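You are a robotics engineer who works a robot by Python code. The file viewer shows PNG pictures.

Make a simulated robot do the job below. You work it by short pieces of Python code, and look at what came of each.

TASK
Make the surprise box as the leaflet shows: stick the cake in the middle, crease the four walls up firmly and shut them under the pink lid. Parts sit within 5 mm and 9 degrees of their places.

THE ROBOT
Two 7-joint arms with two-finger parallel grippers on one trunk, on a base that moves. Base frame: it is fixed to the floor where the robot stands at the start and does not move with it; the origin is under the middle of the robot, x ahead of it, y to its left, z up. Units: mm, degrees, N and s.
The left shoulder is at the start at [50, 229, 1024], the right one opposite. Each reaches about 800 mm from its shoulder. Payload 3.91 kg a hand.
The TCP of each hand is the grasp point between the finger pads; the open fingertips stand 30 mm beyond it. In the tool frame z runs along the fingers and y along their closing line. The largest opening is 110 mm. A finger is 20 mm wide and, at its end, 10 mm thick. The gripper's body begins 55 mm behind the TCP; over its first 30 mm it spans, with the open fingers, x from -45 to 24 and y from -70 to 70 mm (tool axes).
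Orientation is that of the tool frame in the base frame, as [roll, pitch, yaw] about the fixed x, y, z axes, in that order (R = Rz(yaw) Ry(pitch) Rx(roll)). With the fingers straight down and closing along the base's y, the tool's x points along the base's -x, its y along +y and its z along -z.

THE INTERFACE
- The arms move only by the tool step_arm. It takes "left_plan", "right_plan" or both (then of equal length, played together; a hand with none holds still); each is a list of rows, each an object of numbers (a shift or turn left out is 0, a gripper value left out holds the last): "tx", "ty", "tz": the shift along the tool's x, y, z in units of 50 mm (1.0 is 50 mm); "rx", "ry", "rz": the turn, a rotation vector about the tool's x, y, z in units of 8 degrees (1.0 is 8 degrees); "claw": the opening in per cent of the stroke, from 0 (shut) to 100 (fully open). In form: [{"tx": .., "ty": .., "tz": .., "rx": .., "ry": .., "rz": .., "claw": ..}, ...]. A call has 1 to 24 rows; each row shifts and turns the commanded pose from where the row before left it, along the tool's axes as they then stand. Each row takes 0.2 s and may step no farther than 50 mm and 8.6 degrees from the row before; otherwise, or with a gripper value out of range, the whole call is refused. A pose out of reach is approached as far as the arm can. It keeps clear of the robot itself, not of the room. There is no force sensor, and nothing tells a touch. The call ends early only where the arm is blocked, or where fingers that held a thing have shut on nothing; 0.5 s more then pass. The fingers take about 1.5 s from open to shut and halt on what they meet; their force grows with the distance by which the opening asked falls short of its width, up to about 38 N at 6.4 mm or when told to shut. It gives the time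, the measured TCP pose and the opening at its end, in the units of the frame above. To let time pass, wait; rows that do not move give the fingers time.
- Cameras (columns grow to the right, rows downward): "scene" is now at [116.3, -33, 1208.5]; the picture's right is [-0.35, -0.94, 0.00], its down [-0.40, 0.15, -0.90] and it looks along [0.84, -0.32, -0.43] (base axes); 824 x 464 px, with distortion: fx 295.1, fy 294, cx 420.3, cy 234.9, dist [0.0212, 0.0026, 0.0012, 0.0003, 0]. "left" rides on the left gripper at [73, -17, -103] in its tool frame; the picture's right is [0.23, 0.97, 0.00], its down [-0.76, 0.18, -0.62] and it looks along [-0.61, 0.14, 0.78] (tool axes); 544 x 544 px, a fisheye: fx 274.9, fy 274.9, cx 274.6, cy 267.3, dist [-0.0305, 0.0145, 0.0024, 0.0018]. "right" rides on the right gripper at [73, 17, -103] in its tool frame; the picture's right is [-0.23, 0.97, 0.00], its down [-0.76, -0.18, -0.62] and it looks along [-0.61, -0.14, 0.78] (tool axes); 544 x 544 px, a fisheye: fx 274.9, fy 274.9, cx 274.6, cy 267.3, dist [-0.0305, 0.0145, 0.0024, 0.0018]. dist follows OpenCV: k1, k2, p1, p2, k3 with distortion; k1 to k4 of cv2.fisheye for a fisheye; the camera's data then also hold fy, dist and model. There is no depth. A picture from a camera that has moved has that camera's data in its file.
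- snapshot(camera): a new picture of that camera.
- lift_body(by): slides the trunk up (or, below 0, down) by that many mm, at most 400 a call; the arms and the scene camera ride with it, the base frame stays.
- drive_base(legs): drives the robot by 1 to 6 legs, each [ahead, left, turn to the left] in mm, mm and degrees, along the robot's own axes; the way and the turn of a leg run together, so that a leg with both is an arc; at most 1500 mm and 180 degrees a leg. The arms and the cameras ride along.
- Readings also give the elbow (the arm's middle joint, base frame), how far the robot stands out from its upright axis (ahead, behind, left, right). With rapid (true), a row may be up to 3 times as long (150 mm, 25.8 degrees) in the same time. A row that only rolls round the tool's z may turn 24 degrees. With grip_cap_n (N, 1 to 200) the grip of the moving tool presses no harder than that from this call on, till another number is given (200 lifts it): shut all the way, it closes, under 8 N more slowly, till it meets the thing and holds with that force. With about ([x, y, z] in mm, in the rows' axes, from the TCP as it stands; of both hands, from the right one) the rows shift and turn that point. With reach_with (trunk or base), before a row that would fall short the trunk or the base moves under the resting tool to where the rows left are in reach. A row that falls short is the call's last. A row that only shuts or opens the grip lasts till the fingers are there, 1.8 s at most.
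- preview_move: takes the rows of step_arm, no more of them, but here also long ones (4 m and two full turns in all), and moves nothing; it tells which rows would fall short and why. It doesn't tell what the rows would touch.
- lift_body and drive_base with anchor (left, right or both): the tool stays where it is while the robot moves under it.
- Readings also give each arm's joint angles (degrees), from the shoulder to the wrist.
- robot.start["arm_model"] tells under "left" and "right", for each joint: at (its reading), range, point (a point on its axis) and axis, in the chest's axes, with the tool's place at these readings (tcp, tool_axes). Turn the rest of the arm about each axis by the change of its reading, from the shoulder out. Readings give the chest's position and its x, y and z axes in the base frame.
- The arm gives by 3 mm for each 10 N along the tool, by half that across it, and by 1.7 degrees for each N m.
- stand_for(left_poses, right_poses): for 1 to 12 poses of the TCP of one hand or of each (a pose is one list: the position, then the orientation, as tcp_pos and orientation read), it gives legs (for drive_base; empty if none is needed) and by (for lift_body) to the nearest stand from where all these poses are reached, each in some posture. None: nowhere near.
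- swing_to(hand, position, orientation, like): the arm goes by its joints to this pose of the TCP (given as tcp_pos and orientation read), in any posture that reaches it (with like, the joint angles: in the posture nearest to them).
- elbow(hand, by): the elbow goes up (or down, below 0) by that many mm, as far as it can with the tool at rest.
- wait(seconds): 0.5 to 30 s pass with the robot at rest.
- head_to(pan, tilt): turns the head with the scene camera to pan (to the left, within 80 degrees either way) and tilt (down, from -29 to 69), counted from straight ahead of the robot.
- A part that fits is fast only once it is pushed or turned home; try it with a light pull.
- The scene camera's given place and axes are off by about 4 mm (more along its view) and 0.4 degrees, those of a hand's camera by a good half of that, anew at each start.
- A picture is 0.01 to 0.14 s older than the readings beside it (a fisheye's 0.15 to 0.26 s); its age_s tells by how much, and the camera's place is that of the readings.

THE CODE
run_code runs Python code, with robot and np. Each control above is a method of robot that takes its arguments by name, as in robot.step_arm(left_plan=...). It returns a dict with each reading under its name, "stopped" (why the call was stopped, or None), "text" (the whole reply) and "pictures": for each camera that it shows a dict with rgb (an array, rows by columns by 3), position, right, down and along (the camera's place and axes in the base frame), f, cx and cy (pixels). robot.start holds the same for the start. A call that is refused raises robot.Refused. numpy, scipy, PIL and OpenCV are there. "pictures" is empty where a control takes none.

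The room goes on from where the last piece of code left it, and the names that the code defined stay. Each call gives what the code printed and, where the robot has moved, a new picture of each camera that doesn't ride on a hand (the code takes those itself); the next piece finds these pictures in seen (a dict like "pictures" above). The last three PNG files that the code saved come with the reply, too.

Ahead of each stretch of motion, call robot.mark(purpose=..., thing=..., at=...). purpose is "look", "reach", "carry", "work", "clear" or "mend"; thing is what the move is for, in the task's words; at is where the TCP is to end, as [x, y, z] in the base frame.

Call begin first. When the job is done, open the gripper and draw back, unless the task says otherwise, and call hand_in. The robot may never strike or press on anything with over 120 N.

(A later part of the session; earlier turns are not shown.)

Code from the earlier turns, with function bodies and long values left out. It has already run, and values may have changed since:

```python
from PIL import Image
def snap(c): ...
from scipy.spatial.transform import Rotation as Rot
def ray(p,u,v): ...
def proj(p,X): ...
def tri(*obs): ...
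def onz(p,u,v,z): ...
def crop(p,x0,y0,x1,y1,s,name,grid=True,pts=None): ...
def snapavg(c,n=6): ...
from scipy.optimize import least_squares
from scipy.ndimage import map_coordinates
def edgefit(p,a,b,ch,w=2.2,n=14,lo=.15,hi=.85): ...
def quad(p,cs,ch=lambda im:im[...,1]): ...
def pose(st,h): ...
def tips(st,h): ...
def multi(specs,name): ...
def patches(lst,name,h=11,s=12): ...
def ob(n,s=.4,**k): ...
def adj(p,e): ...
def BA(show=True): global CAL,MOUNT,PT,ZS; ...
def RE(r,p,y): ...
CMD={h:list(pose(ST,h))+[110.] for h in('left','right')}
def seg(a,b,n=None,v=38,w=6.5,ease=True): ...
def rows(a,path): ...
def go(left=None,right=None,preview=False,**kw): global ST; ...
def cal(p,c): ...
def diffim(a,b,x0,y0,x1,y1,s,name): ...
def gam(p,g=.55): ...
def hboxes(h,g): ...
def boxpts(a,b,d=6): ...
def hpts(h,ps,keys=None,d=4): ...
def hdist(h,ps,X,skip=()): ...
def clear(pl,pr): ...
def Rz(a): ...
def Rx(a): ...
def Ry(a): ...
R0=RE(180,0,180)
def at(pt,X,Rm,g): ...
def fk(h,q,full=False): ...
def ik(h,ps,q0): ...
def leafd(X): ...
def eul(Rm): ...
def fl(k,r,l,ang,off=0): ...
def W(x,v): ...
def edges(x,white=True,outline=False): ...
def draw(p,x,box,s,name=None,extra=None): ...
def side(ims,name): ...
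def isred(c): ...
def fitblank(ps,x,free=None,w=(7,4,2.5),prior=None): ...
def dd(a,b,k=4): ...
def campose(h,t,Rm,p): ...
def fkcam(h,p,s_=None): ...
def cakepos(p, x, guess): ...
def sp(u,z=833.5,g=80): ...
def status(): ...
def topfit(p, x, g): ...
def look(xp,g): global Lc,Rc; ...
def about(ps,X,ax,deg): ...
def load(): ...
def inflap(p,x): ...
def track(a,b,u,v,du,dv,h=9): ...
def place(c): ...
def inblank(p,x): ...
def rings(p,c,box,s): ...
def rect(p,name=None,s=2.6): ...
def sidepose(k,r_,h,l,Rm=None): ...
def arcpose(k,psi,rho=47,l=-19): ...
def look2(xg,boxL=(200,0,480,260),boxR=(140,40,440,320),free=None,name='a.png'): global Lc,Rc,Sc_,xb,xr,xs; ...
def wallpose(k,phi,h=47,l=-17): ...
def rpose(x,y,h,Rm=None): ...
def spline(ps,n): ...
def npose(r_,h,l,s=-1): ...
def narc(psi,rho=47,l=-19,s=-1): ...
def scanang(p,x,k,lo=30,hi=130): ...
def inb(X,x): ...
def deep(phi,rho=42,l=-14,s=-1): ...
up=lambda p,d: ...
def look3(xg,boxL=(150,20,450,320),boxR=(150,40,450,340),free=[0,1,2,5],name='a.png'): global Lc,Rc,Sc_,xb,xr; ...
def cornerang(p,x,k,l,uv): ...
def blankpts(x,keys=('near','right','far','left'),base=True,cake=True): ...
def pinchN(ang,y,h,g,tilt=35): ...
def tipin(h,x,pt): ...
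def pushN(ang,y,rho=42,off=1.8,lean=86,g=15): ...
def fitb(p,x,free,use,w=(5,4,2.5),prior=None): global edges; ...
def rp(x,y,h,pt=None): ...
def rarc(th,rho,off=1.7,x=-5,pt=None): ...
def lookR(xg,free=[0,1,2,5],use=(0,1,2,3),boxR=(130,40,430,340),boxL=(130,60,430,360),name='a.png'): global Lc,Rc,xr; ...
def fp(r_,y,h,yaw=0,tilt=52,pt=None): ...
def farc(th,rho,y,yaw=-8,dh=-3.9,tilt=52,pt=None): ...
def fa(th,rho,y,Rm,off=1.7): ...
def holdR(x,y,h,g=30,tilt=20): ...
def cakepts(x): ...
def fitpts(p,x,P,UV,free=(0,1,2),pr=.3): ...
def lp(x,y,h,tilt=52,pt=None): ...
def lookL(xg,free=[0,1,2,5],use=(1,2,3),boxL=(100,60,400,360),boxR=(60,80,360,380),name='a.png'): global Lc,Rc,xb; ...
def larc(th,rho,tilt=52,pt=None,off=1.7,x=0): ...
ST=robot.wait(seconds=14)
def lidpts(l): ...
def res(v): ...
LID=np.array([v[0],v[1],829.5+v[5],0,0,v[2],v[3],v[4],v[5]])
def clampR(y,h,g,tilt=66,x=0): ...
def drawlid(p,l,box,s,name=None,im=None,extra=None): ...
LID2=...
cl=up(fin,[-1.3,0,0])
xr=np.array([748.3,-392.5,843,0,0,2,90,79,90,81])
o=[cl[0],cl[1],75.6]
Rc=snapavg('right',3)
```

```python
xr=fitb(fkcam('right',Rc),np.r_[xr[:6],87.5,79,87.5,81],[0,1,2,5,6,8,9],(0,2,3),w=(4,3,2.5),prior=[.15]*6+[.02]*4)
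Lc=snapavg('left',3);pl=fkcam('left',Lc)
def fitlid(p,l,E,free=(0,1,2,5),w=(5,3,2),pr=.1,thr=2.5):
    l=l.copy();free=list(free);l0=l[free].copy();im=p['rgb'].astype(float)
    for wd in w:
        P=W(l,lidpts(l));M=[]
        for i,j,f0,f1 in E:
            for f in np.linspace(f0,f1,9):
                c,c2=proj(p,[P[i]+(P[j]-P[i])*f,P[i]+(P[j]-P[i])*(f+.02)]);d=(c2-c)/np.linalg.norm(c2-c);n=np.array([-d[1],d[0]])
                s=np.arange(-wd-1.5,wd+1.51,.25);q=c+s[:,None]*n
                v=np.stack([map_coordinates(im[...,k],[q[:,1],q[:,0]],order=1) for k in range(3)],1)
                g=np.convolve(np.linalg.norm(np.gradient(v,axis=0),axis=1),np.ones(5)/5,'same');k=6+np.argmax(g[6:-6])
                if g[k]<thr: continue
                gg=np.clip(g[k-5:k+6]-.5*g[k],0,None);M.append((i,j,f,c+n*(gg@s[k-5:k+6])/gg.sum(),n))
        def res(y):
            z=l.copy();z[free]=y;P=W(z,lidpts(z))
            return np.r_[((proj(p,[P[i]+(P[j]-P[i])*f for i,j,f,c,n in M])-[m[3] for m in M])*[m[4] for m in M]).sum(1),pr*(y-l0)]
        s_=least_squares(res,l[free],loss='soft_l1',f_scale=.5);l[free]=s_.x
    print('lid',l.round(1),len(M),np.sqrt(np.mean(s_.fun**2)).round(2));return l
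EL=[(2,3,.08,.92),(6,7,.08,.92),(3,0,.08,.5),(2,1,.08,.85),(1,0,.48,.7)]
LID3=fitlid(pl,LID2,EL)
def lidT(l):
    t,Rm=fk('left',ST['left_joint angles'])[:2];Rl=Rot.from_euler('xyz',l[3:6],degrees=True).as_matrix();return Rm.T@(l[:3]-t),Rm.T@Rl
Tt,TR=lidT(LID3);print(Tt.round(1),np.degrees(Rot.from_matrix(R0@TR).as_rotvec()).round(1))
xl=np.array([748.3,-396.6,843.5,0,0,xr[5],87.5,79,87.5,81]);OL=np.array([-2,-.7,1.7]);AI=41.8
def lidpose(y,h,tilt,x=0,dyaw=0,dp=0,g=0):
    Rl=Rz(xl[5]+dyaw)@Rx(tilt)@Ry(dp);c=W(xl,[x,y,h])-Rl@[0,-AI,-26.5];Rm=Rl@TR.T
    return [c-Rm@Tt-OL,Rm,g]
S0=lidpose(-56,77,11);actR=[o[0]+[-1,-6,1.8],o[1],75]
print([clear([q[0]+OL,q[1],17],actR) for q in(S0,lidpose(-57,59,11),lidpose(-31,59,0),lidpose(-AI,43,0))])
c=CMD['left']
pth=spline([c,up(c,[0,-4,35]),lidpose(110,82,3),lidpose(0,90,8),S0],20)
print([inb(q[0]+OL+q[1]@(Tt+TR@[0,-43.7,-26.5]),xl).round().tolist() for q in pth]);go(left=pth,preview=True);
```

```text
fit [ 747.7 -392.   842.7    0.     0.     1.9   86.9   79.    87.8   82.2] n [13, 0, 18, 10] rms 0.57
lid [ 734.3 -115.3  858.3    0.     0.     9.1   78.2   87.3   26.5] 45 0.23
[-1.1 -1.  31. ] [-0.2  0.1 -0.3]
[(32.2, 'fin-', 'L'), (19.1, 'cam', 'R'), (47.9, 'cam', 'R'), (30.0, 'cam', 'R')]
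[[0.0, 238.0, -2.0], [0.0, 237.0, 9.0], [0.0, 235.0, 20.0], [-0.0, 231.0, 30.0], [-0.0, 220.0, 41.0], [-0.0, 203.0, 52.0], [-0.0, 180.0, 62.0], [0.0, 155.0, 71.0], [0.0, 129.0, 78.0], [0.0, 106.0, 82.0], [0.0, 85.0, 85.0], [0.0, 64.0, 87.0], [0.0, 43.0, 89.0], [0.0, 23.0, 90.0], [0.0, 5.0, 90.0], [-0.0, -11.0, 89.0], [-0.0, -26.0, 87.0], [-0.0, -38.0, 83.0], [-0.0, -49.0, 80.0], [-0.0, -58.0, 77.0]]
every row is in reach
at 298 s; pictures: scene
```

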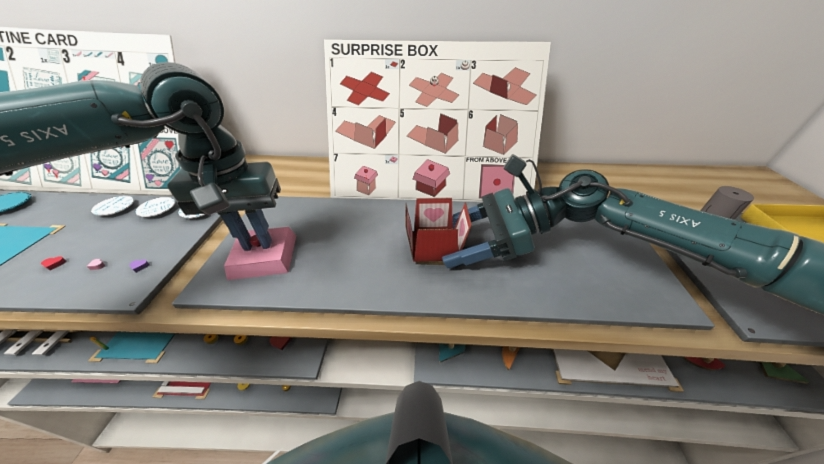

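```python
robot.mark(purpose='carry',thing='pink lid',at=list(lidpose(-AI,43.5,0)[0]))
go(left=pth,grip_cap_n=20)
def lidnow():
    t,Rm=fk('left',ST['left_joint angles'])[:2];return np.r_[t+Rm@Tt,Rot.from_matrix(Rm@TR).as_euler('xyz',degrees=True),LID[6:]]
Lc=snapavg('left',3);Rc=snapavg('right',3);Sc_=snapavg('scene',4)
pl=fkcam('left',Lc);pr_=fkcam('right',Rc);ps_=cal(Sc_,'scene')
l_=fitlid(pl,lidnow(),EL);print(lidT(l_)[0].round(1));lr=l_.copy();lr[:3]+=xr[:3]-xl[:3]
side([drawlid(pl,l_,(130,60,430,360),3,im=draw(pl,xl,(130,60,430,360),3)),drawlid(pr_,lr,(50,0,430,300),3,im=draw(pr_,xr,(50,0,430,300),3))],'a.png')
drawlid(ps_,l_,(380,160,510,280),7,'b.png',im=draw(ps_,xl,(380,160,510,280),7));status()
```

```text
left at [ 747.1 -423.   982.9] err [-2.9 -2.  -0.5] [ 0.1 -0.1  0.2] gap 16.4 q [112.8, -5.5, -95.1, 62.5, -70.7, 104.6, -110.3]
t 302.1 chest [284.7, -368.2, 1022.4] []
lid [ 747.9 -418.2  952.5   11.    -0.1    2.    78.2   87.3   26.5] 45 0.38
[-1.  -1.1 30.8]
left fk [-3.1 -2.2 -0.5] rd [-2.9 -2.  -0.5] [ 0.1 -0.1  0.2]
right fk [-0.2 -2.7  0.2] rd [ 0.4 -1.4  0.1] [-0.2  0.  -0.1]
[284.7, -364.7, -0.4] [284.7, -368.2, 1022.4] [0.0001, -0.0001, 1.0]
at 302 s; pictures: scene, b.png
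```

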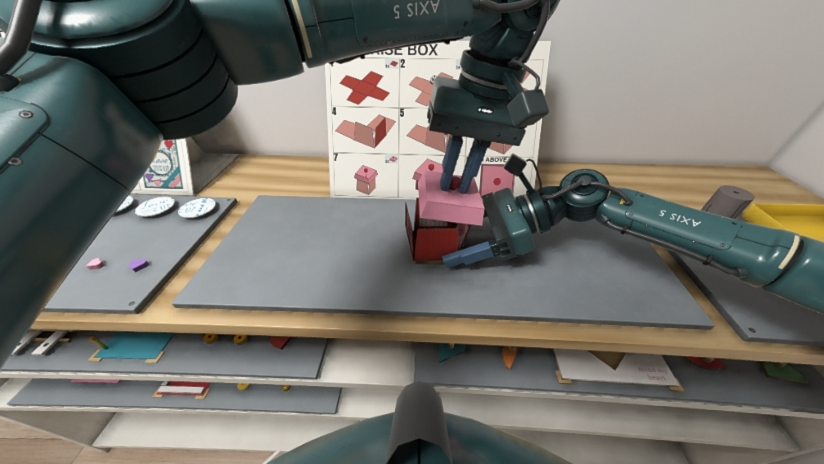

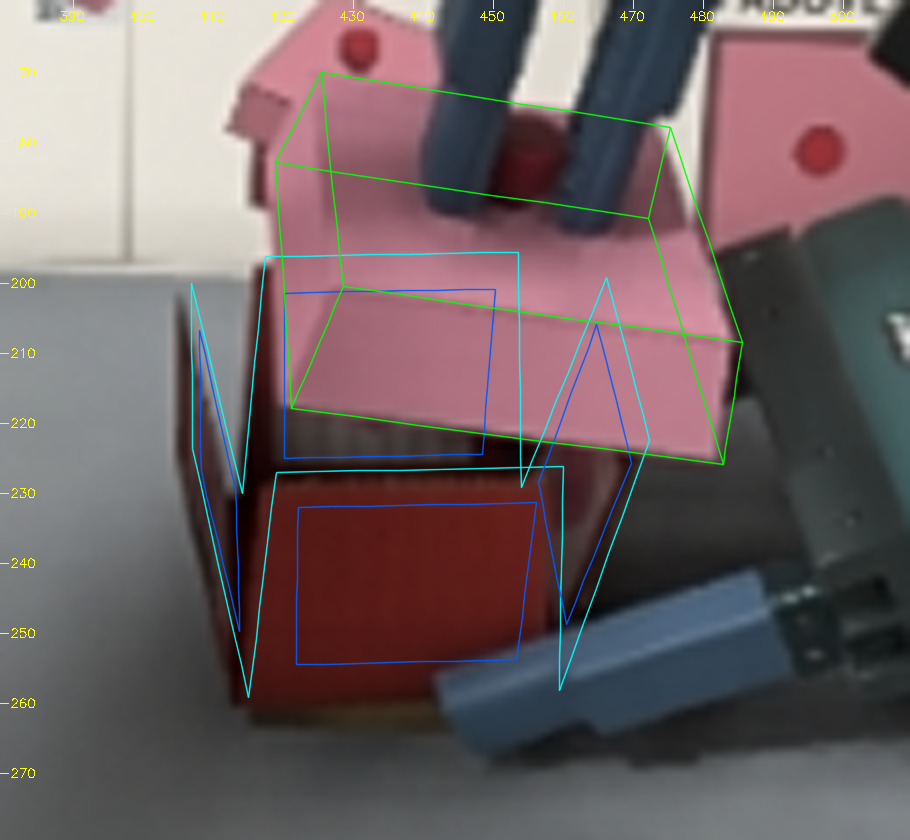

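```python
A=drawlid(pl,l_,(130,60,430,360),3,im=draw(pl,xl,(130,60,430,360),3));B=drawlid(pr_,lr,(50,0,450,300),3,im=draw(pr_,xr,(50,0,450,300),3))
Image.fromarray(A).save('c.png');Image.fromarray(B).save('d.png');print(ST['left_elbow'])
```

```text
[617.7, -187.1, 1143.3]
at 302 s; pictures: c.png, d.png
```

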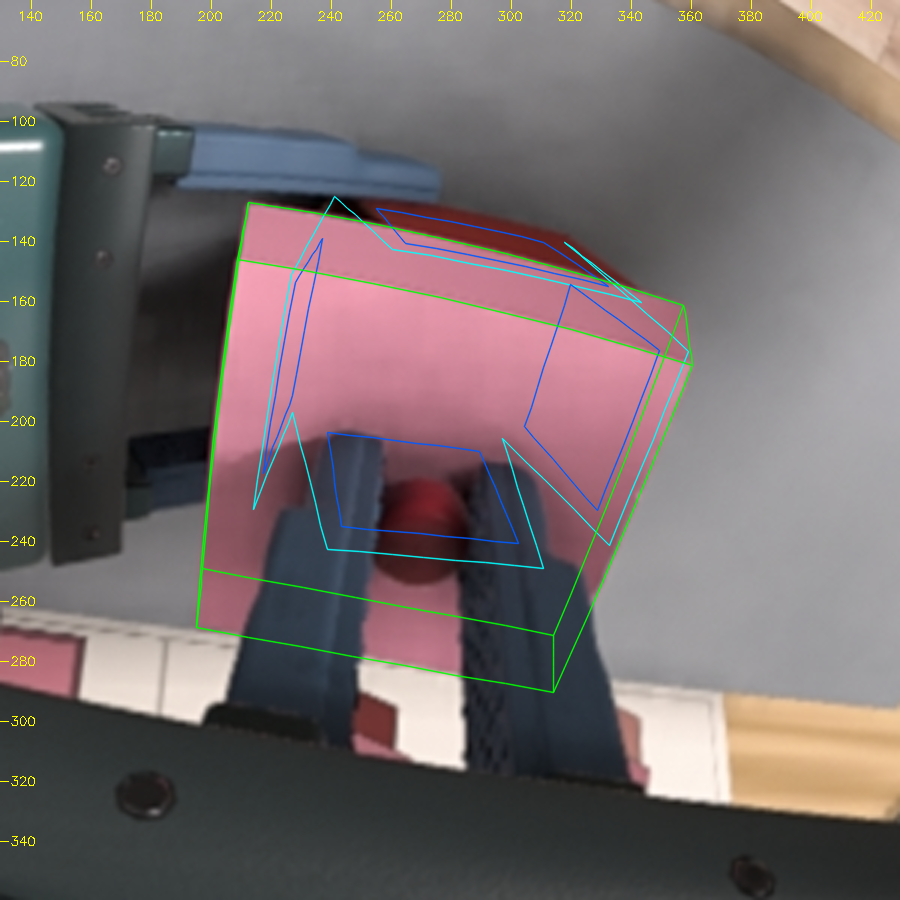

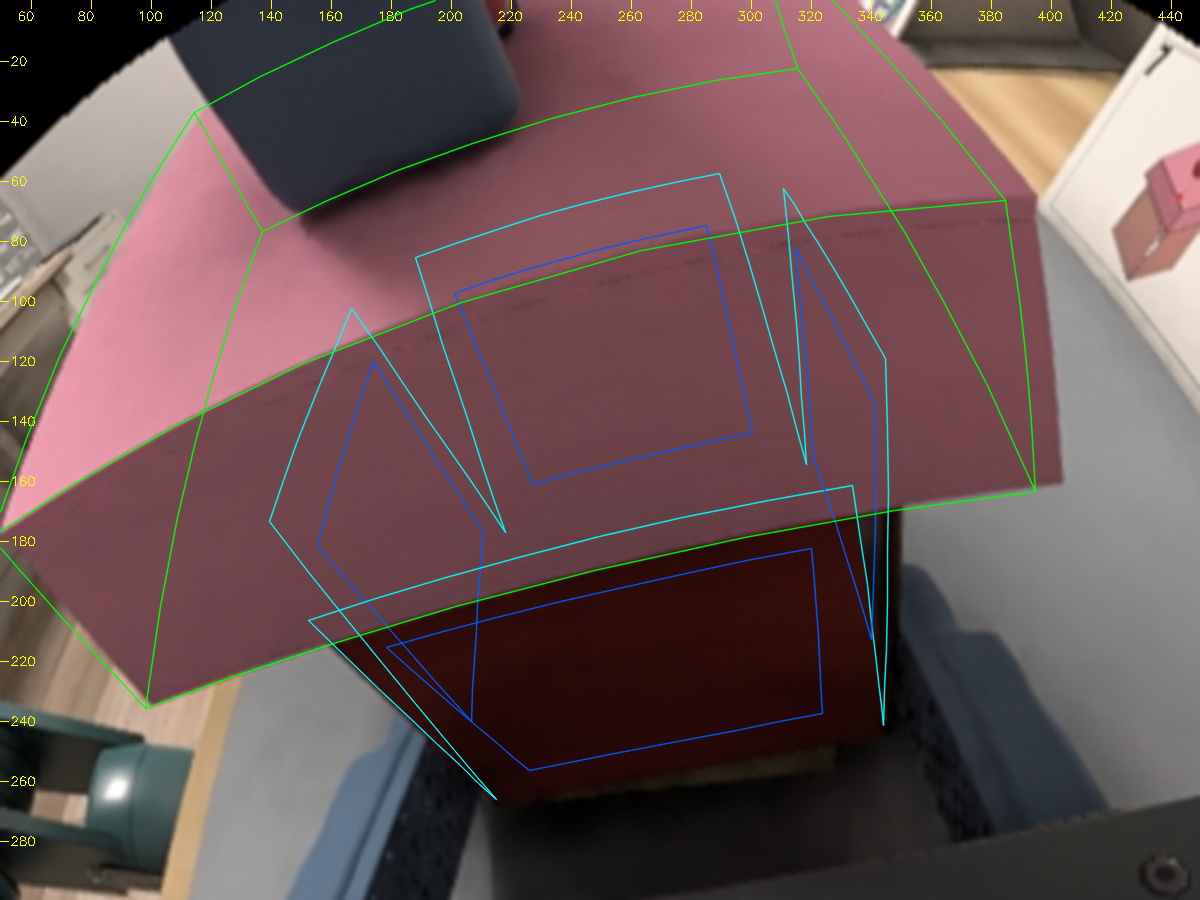

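```python
xr[:3]+=[1,-.5,-1.6];PRF=dict(pr_)
def rfix(p): q=dict(PRF);q['rgb']=p['rgb'];return q
lr=fitpts(PRF,lr,lambda z:lidpts(z)[[6,5,1,3]],np.array([(99.5,234.5),(404,160.5),(395,64.5),(115,37)]),free=(0,1,2))
ER=[(5,6,.05,.95),(1,5,.1,.9),(2,6,.1,.9),(2,3,.05,.9),(1,0,.03,.5)]
def rel(l,x):
    R_=Rot.from_euler('xyz',x[3:6],degrees=True).inv()*Rot.from_euler('xyz',l[3:6],degrees=True)
    print('right rim',inb(W(l,[0,-AI,-26.5]),x).round(1),'left rim',inb(W(l,[0,AI,-26.5]),x).round(1),'top',inb(l[:3],x).round(1),'rot',R_.as_euler('xyz',degrees=True).round(1))
lr=fitlid(PRF,lr,ER,free=(0,1,2),thr=1.5);rel(lr,xr)
lr2=fitlid(PRF,lr,ER,free=(0,1,2,3,4,5),thr=1.5);rel(lr2,xr)
lr3=fitlid(PRF,lr,ER,free=(0,1,2,6,8),thr=1.5);rel(lr3,xr)
rel(l_,xl)
B=drawlid(PRF,lr,(30,0,430,300),3,'d.png',im=draw(PRF,xr,(30,0,430,300),3))
```

```text
fit [ 749.1 -414.4  952.4   11.    -0.1    2.    78.2   87.3   26.5] [ 0.1  0.4 -1.6  1.8  0.1 -0.6  1.2 -2.9]
lid [ 749.3 -413.9  951.9   11.    -0.1    2.    78.2   87.3   26.5] 45 0.72
right rim [  0.1 -57.3  76.9] left rim [-0.1 24.7 92.9] top [ -0.1 -21.4 110.9] rot [11.  -0.1  0.1]
lid [ 749.  -413.7  951.8   10.4   -0.5    2.2   78.2   87.3   26.5] 45 0.49
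right rim [  0.1 -57.5  77.1] left rim [-0.4 24.7 92.2] top [ -0.4 -21.2 110.7] rot [10.4 -0.5  0.3]
lid [ 749.4 -414.3  952.    11.    -0.1    2.    77.6   87.3   25.9] 45 0.51
right rim [  0.1 -57.7  76.9] left rim [-0.1 24.3 92.9] top [ -0.  -21.8 110.9] rot [11.  -0.1  0.1]
right rim [ -1.  -57.5  75. ] left rim [-1.2 24.5 91. ] top [ -1.1 -21.6 109. ] rot [11.  -0.1  0.1]
at 302 s; pictures: d.png
```

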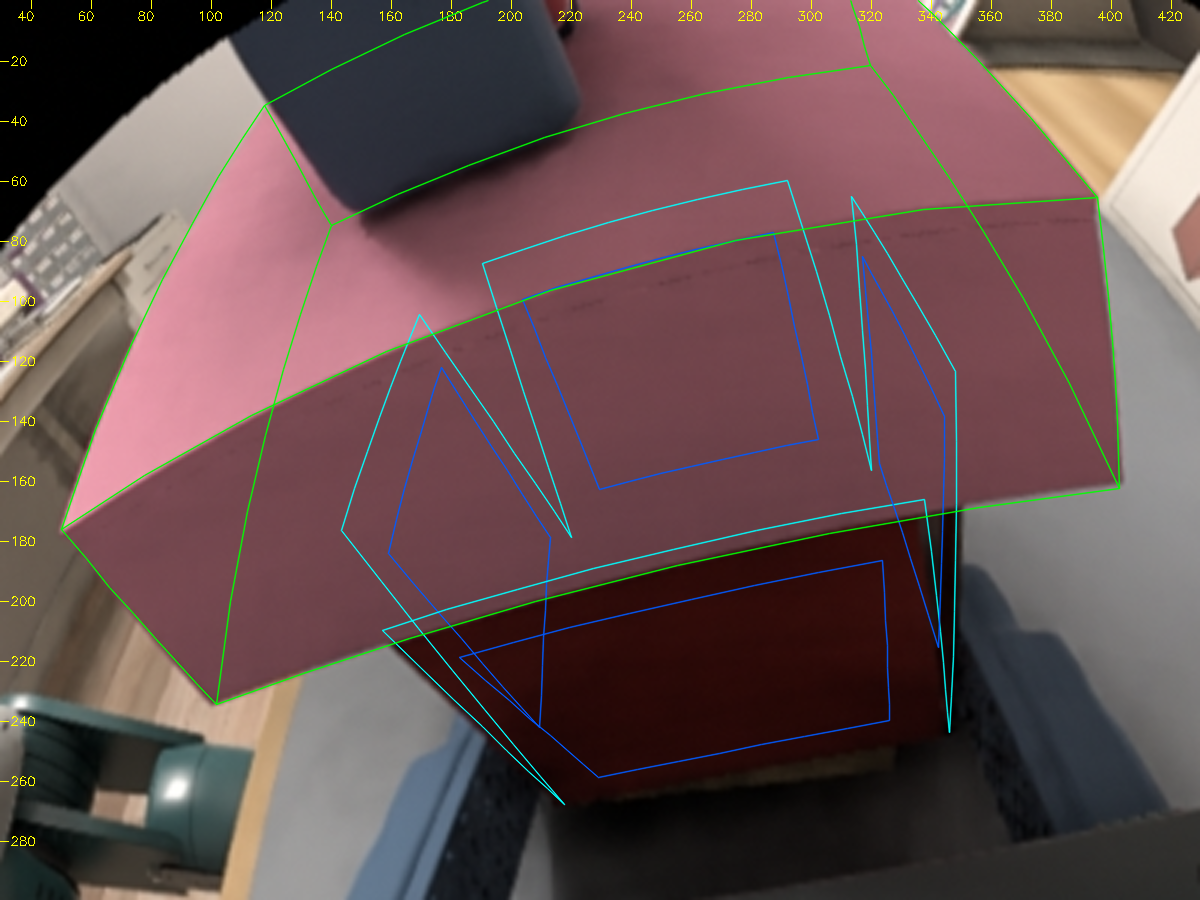

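```python
def looklid(ang=None,box=(30,20,430,340)):
    global Rc,Sc_,Lc,lr,l_
    prev=l_.copy();Lc=snapavg('left',2);Rc=snapavg('right',3);Sc_=snapavg('scene',4)
    l_=fitlid(fkcam('left',Lc),lidnow(),EL,free=(0,1,2,3,4,5));t_,R_=lidT(l_);print('in hand',t_.round(1),np.degrees(Rot.from_matrix(R0@R_).as_rotvec()).round(1))
    g=lidnow();g[:3]+=lr[:3]-prev[:3];p=rfix(Rc)
    lr=fitlid(p,g,ER,free=(0,1,2),w=(12,7,4),thr=1.5);lr=fitlid(p,lr,ER,free=(0,1,2,3,4,5),w=(4,2),thr=1.5,pr=.5);rel(lr,xr)
    if ang: xr[6:]=ang
    A=drawlid(p,lr,box,2,im=draw(p,xr,box,2));crop(Sc_,385,175,495,275,8,'_u.bmp');B=np.array(Image.open('_u.bmp'))
    H=max(A.shape[0],B.shape[0]);Image.fromarray(np.hstack([np.pad(i,((0,H-i.shape[0]),(0,4),(0,0))) for i in(A,B)])).save('a.png')
S1=lidpose(-53.5,59.5,11,x=-.5)
go(left=seg(S0,S1,4));looklid()
```

```text
left at [ 746.7 -419.1  967.2] err [-2.7 -0.6  1.3] [ 0.  -0.2  0.2] gap 16.4 q [111.4, -4.4, -95.9, 65.0, -71.6, 102.8, -109.1]
t 303.2 chest [284.7, -368.1, 1022.4] []
lid [ 747.  -415.   940.9    7.6   -1.4    1.5   78.2   87.3   26.5] 45 0.82
in hand [ 0.2  0.  26. ] [-3.5 -1.1 -0.7]
lid [ 749.4 -412.1  937.8   11.    -0.3    2.1   78.2   87.3   26.5] 45 0.34
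lid [ 749.3 -412.1  937.9   10.8   -0.5    2.    78.2   87.3   26.5] 45 0.3
right rim [  0.3 -55.7  62.9] left rim [-0.  26.5 78.6] top [ -0.1 -19.6  96.8] rot [10.8 -0.5  0.1]
at 303 s; pictures: scene, a.png
```

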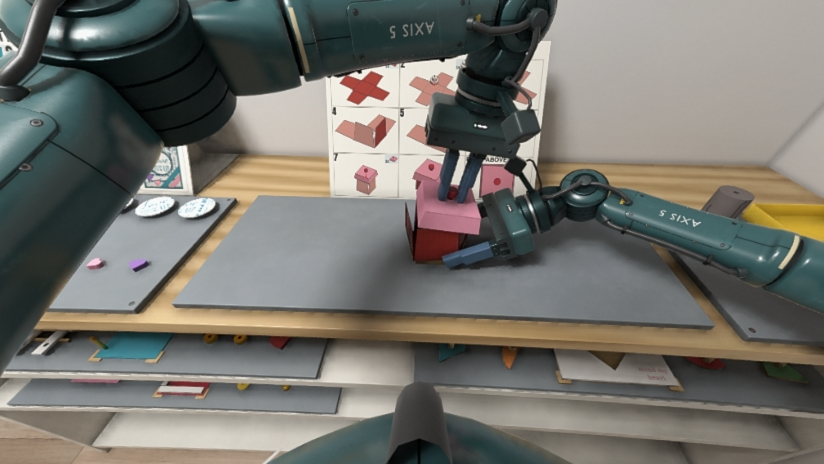

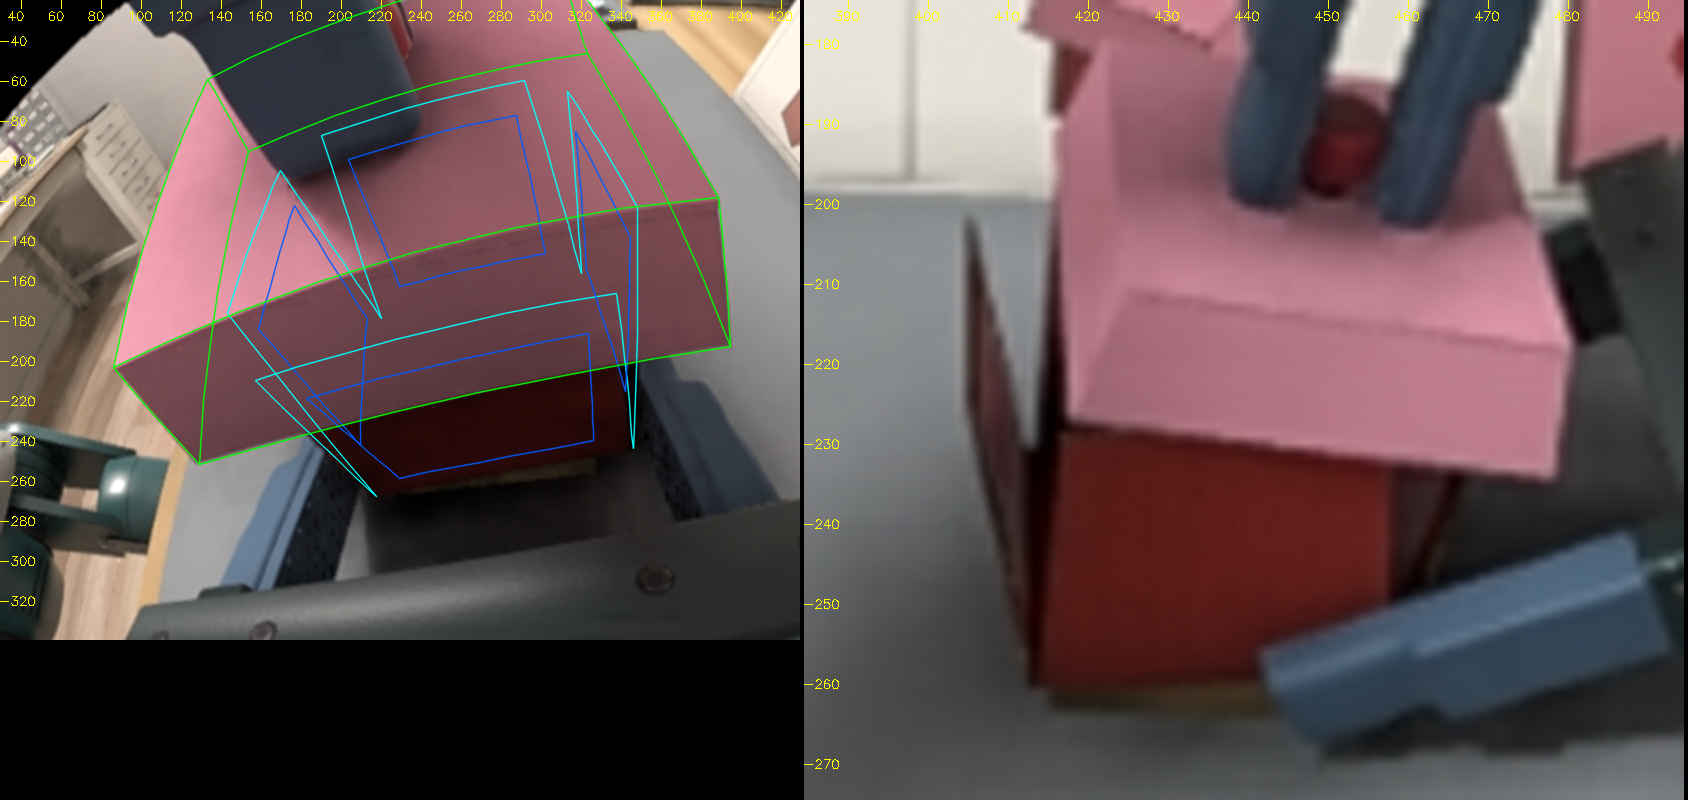

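```python
status()
pl=fkcam('left',Lc);l_=lidnow()
drawlid(pl,l_,(160,90,400,310),4,'a.png');rel(l_,xl)
```

```text
left fk [-2.2 -1.6  0.6] rd [-2.7 -0.6  1.3] [ 0.  -0.2  0.2]
right fk [-0.2 -2.6  0.2] rd [ 0.4 -1.4 -0. ] [-0.2  0.  -0.1]
[284.7, -364.7, -0.4] [284.7, -368.1, 1022.4] [0.0001, 0.0, 1.0]
right rim [ -0.3 -54.4  58.4] left rim [-0.7 27.7 74.3] top [ -0.6 -18.4  92.3] rot [11.  -0.3  0.2]
at 303 s; pictures: a.png
```

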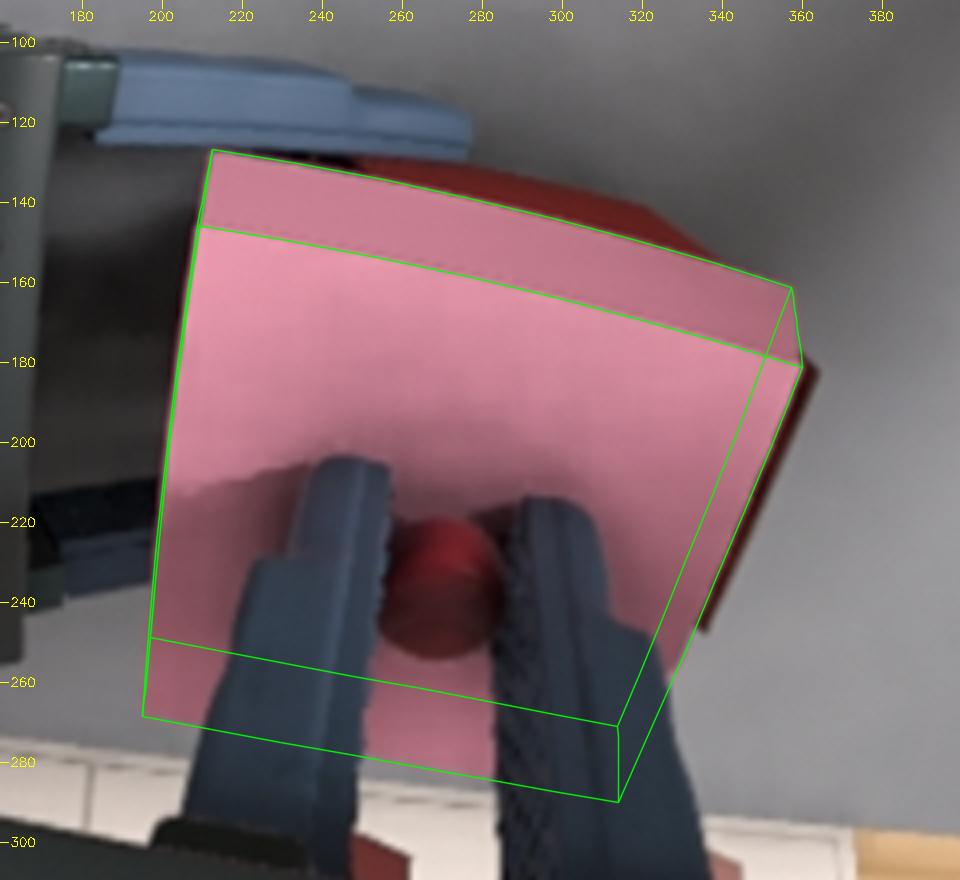

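```python
def looklid(ang=None,box=(30,20,430,340)):
    global Rc,Sc_,Lc,lr,l_
    prev=l_.copy();Lc=snapavg('left',2);Rc=snapavg('right',3);Sc_=snapavg('scene',4)
    l_=lidnow();g=l_.copy();g[:3]+=lr[:3]-prev[:3];p=rfix(Rc)
    lr=fitlid(p,g,ER,free=(0,1,2),w=(10,7,4),thr=1.5);lr=fitlid(p,lr,ER,free=(0,1,2,3,4,5),w=(4,2),thr=1.5,pr=.5);rel(lr,xr);rel(l_,xl)
    if ang: xr[6:]=ang
    A=drawlid(p,lr,box,2,im=draw(p,xr,box,2));crop(Sc_,385,175,495,275,8,'_u.bmp');B=np.array(Image.open('_u.bmp'))
    H=max(A.shape[0],B.shape[0]);Image.fromarray(np.hstack([np.pad(i,((0,H-i.shape[0]),(0,4),(0,0))) for i in(A,B)])).save('a.png')
    drawlid(fkcam('left',Lc),l_,(160,90,400,310),3,'b.png')
robot.mark(purpose='work',thing='pink lid (gather the walls under it)',at=list(lidpose(-AI,43.5,0)[0]))
S2=lidpose(-45.5,57.5,11,x=-1)
go(left=seg(S1,S2,3));looklid([87,81.5,88,81.5])
```

```text
left at [ 745.7 -410.9  964.9] err [-3.  -0.4  1. ] [ 0.  -0.2 -0. ] gap 16.4 q [111.3, -2.5, -95.9, 67.5, -71.7, 102.5, -108.6]
t 304.2 chest [284.6, -368.2, 1022.4] []
lid [ 747.9 -403.1  932.8   11.    -0.2    2.    78.2   87.3   26.5] 45 0.32
lid [ 747.8 -403.1  932.8   10.8   -0.4    2.1   78.2   87.3   26.5] 45 0.28
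right rim [ -0.9 -46.6  57.9] left rim [-1.2 35.5 73.5] top [ -1.2 -10.5  91.7] rot [10.8 -0.4  0.2]
right rim [ -1.4 -45.5  56.5] left rim [-1.7 36.5 72.4] top [-1.7 -9.5 90.5] rot [11.  -0.2  0.1]
at 304 s; pictures: scene, a.png, b.png
```

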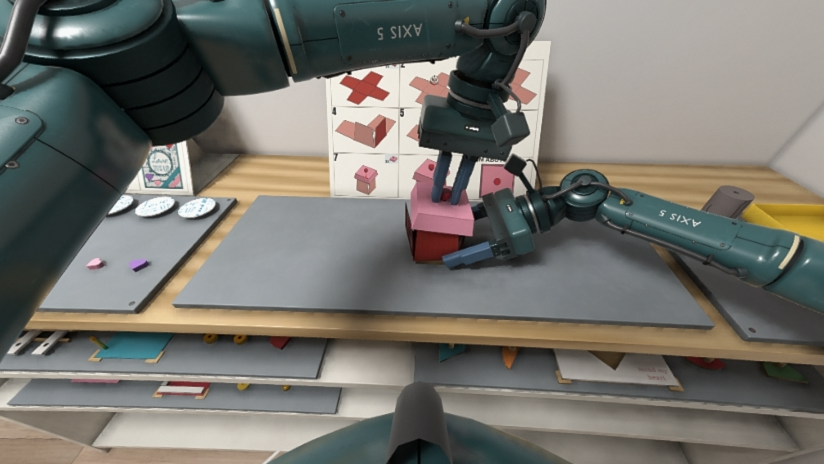

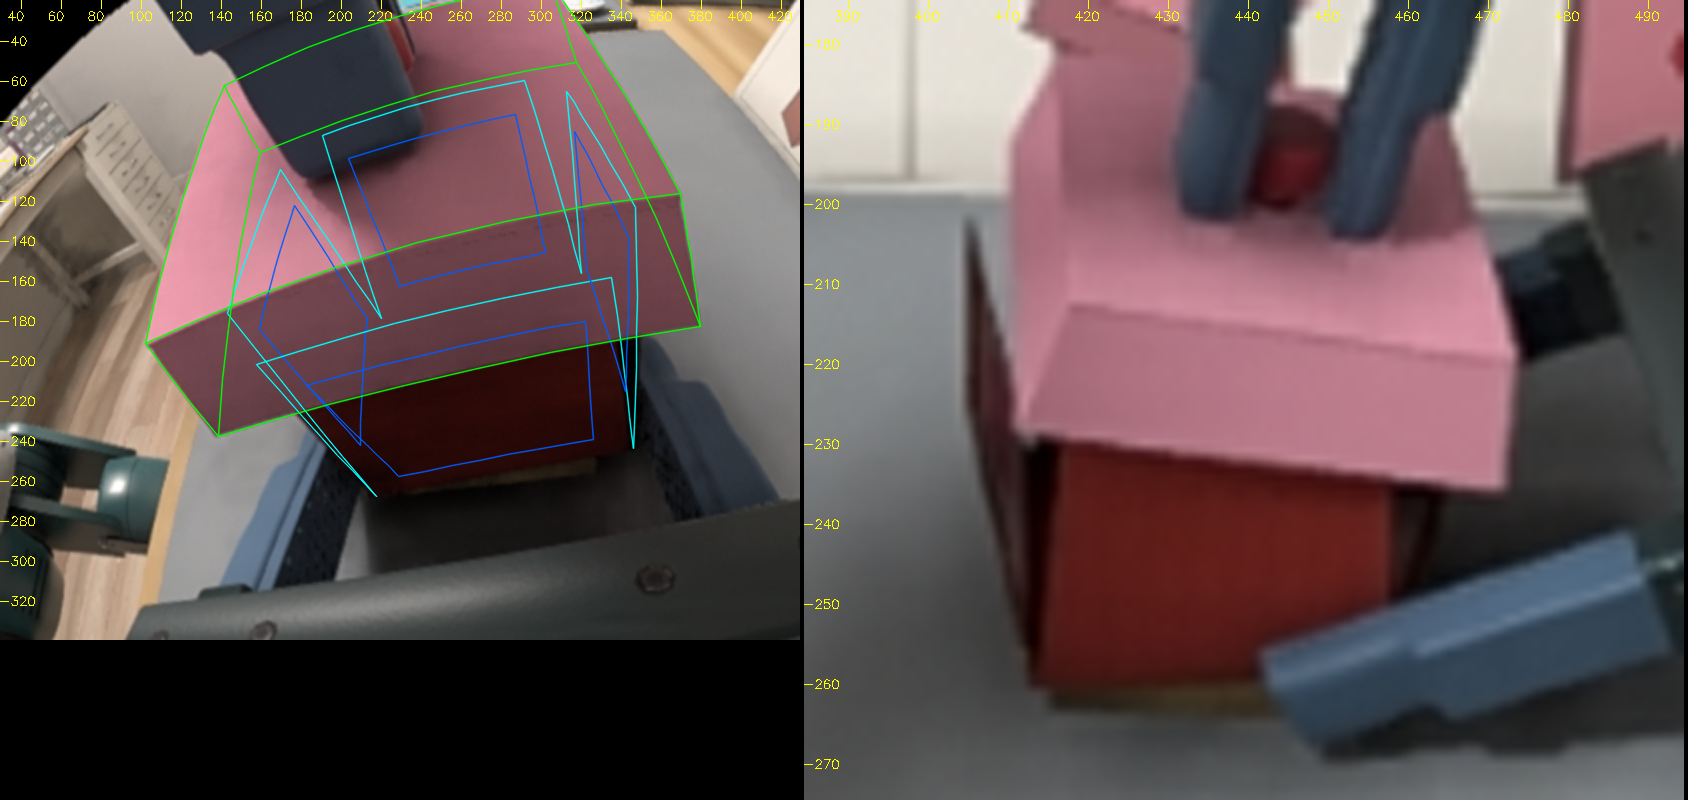

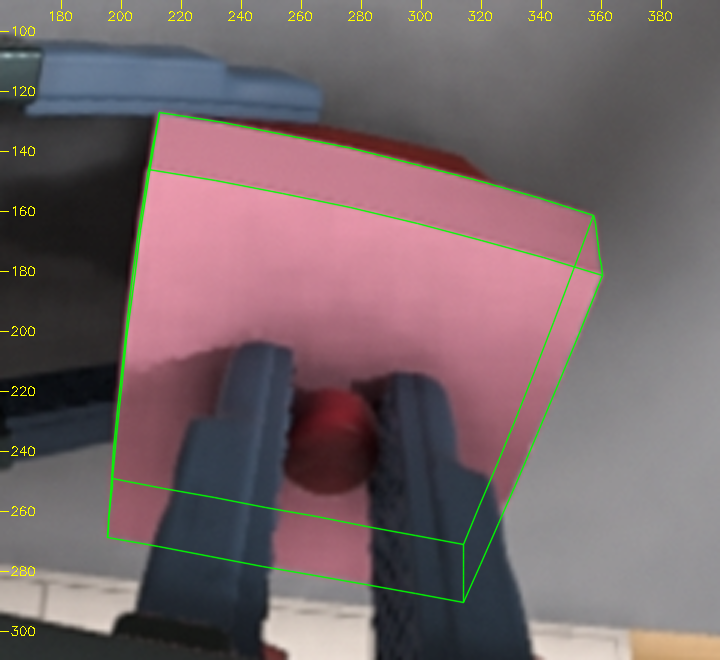

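```python
S3=lidpose(-29.5,58.5,10,x=-.7)
go(left=seg(S2,S3,4));looklid([87,96,88,81.5])
```

```text
left at [ 744.3 -392.9  966.3] err [-4.1  0.5  1.9] [-0.1 -0.   0.1] gap 16.4 q [111.3, 1.4, -95.5, 71.8, -71.8, 101.7, -108.2]
t 305.5 chest [284.6, -368.2, 1022.4] []
lid [ 747.5 -387.   933.    10.    -0.2    1.9   78.2   87.3   26.5] 45 0.28
lid [ 747.4 -387.   933.     9.9   -0.5    1.9   78.2   87.3   26.5] 45 0.24
right rim [ -0.8 -31.1  58.7] left rim [-0.9 51.3 73. ] top [-1.1  5.5 92. ] rot [ 9.9 -0.5 -0. ]
right rim [ -1.6 -29.6  57.3] left rim [-1.6 52.8 71.9] top [-1.7  7.  90.7] rot [10.  -0.2 -0. ]
at 305 s; pictures: scene, a.png, b.png
```

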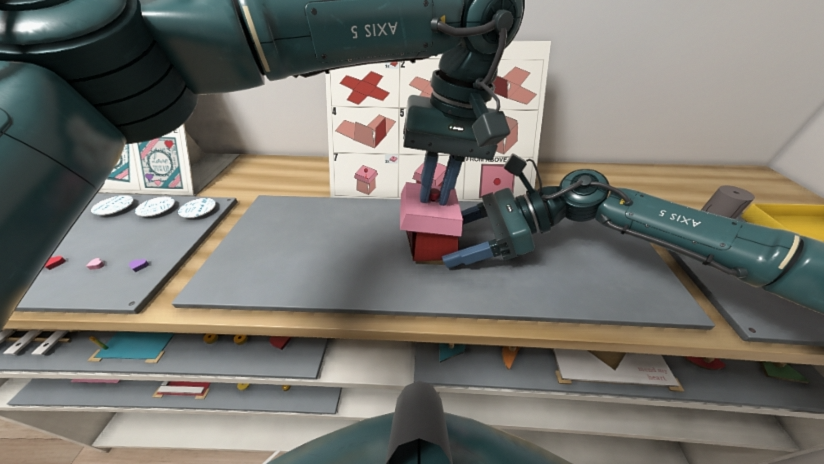

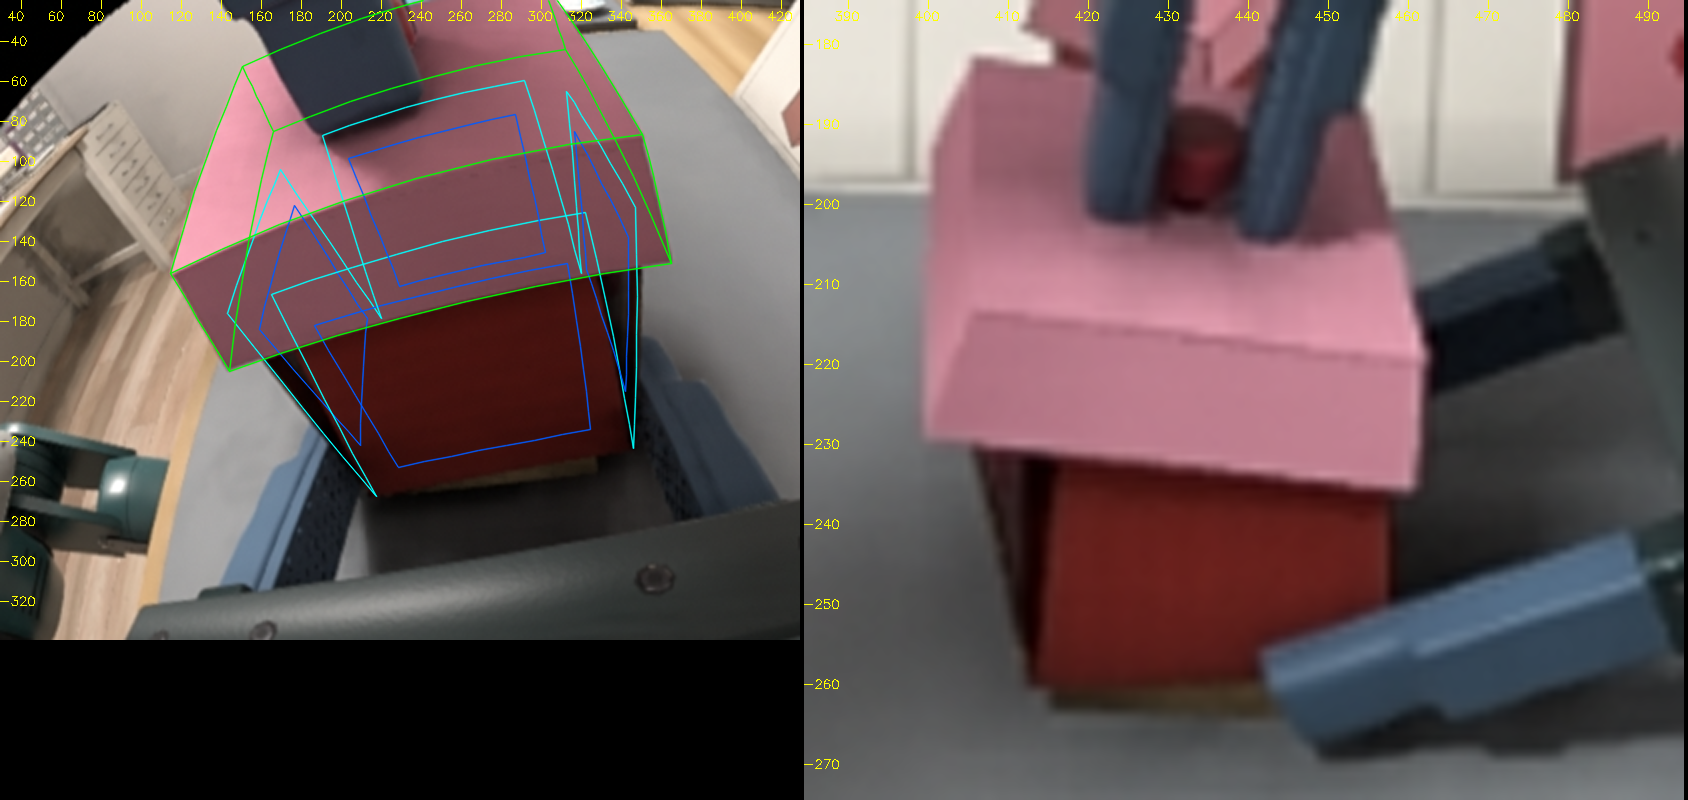

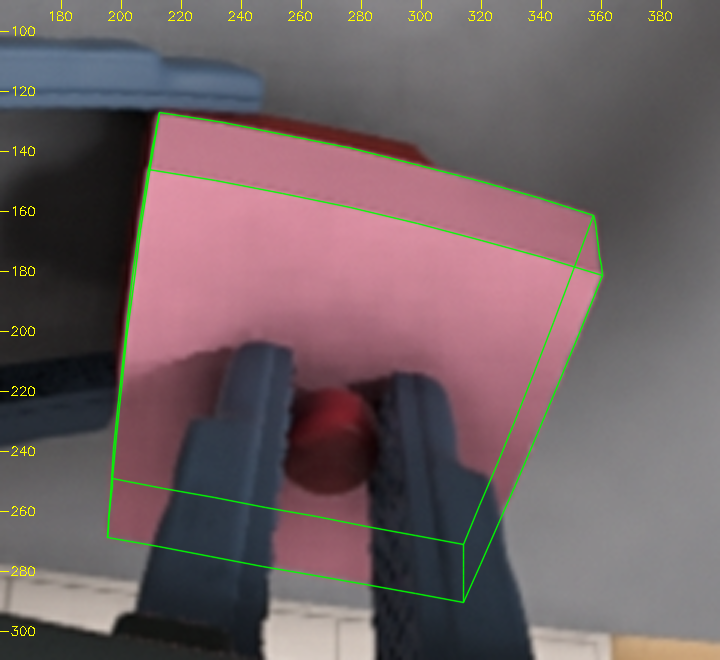

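```python
S4=lidpose(-29.7,58,0,x=-.3,dp=.3)
go(left=[lidpose(-29.5,58.4,t,x=-.5) for t in(8.5,6,3.5,1.3)]+[S4]);looklid([87,95.5,88,81.5])
```

```text
left at [ 745.3 -383.2  959.6] err [-3.4 -0.3  2.3] [ 0.  -0.2  0.1] gap 16.4 q [108.9, 9.5, -92.4, 79.7, -72.0, 94.2, -107.0]
t 306.7 chest [284.7, -368.0, 1022.4] []
lid [ 747.8 -381.8  928.     0.    -0.     2.    78.2   87.3   26.5] 45 0.28
lid [ 747.7 -381.8  928.1    0.3   -0.2    2.1   78.2   87.3   26.5] 45 0.26
right rim [ -0.4 -30.9  60.4] left rim [-0.7 52.7 60.8] top [-0.6 10.7 87.1] rot [ 0.3 -0.2  0.2]
right rim [ -0.9 -29.8  58.1] left rim [-1.1 53.8 58.1] top [-1.  12.  84.6] rot [ 0.  -0.   0.1]
at 307 s; pictures: scene, a.png, b.png
```

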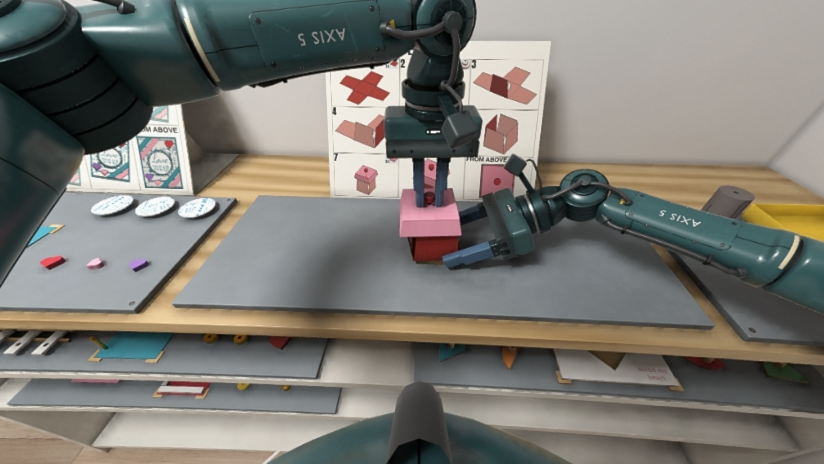

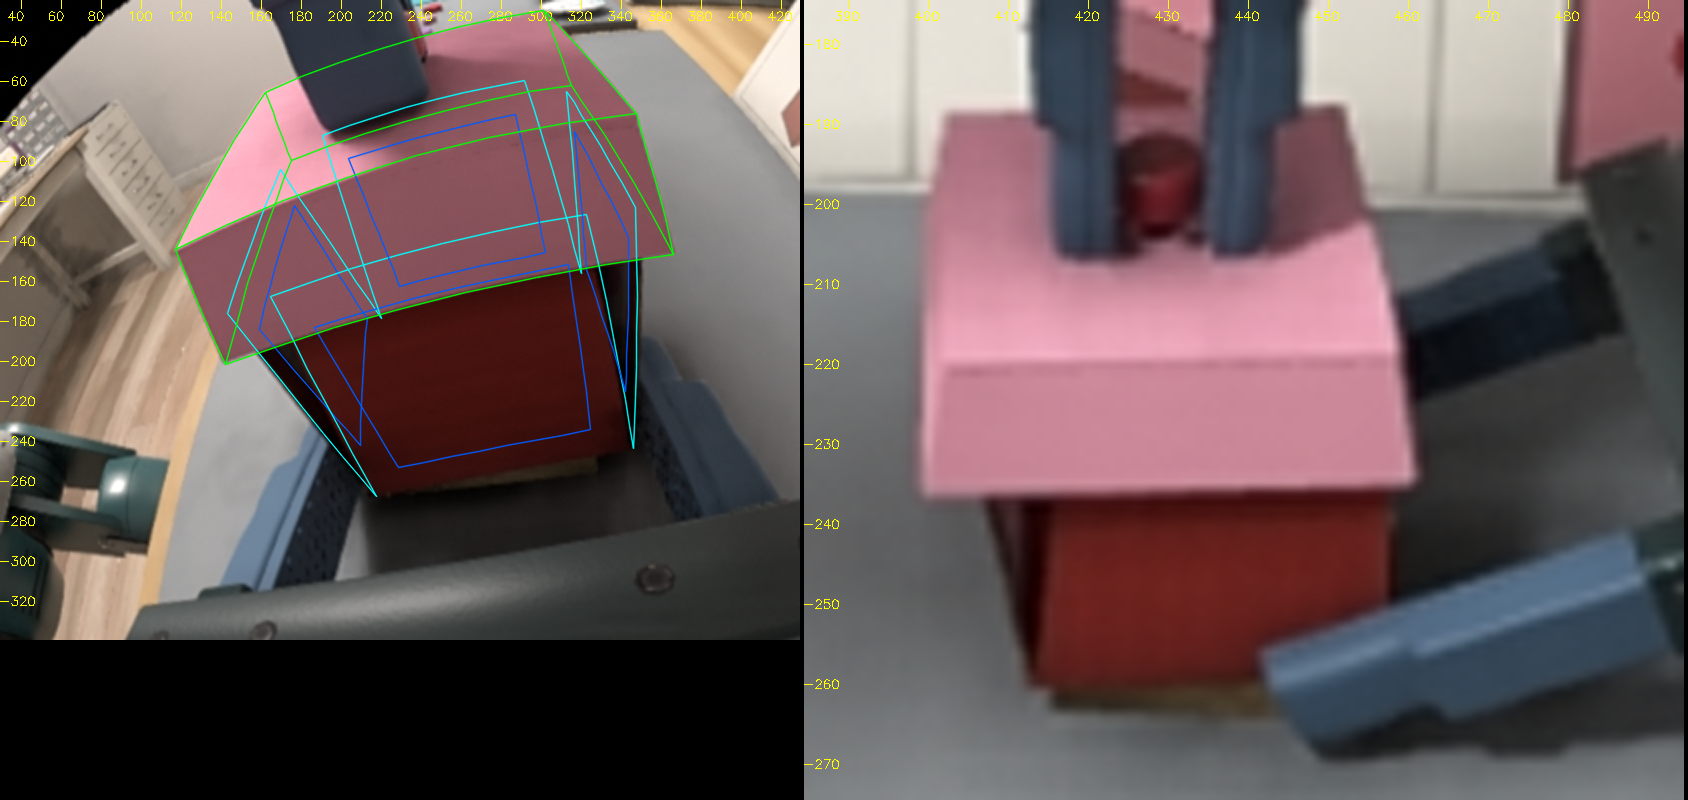

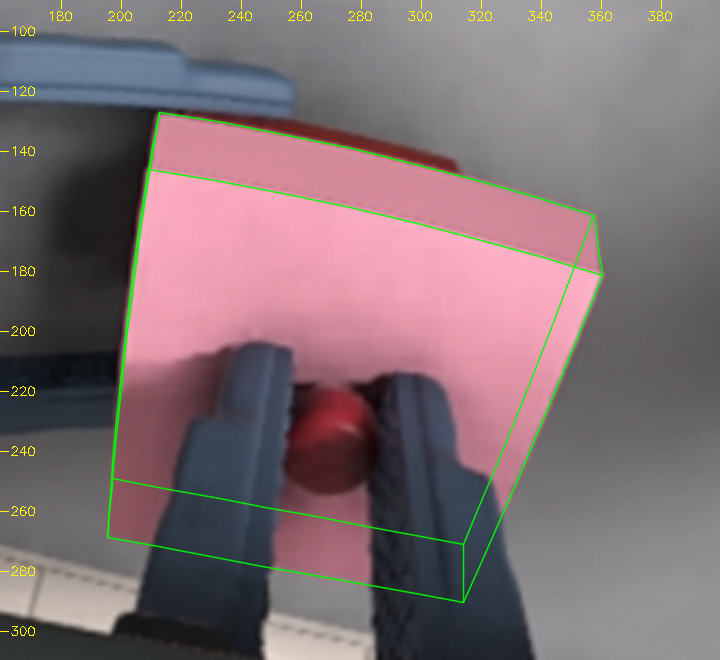

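```python
S5=lidpose(-41.3,44.5,0,x=0,dp=.3)
go(left=spline([S4,lidpose(-39,53,0,x=-.1,dp=.3),S5],6));looklid([88,88,88,88])
```

```text
left at [ 746.3 -395.7  946.5] err [-3.1 -1.2  2.7] [ 0.1 -0.2  0.1] gap 16.4 q [107.5, 7.5, -93.1, 78.5, -73.0, 92.9, -106.5]
t 308.2 chest [284.6, -368.2, 1022.4] []
lid [ 749.2 -393.8  914.6    0.     0.     2.    78.2   87.3   26.5] 45 0.26
lid [ 749.1 -393.8  914.5   -0.2   -0.     2.1   78.2   87.3   26.5] 45 0.23
right rim [  0.6 -43.2  47.1] left rim [ 0.2 40.4 46.9] top [ 0.4 -1.3 73.5] rot [-0.2 -0.   0.2]
right rim [ -0.5 -42.2  43.6] left rim [-0.7 41.4 43.7] top [-0.6 -0.4 70.2] rot [0.  0.  0.1]
at 308 s; pictures: scene, a.png, b.png
```

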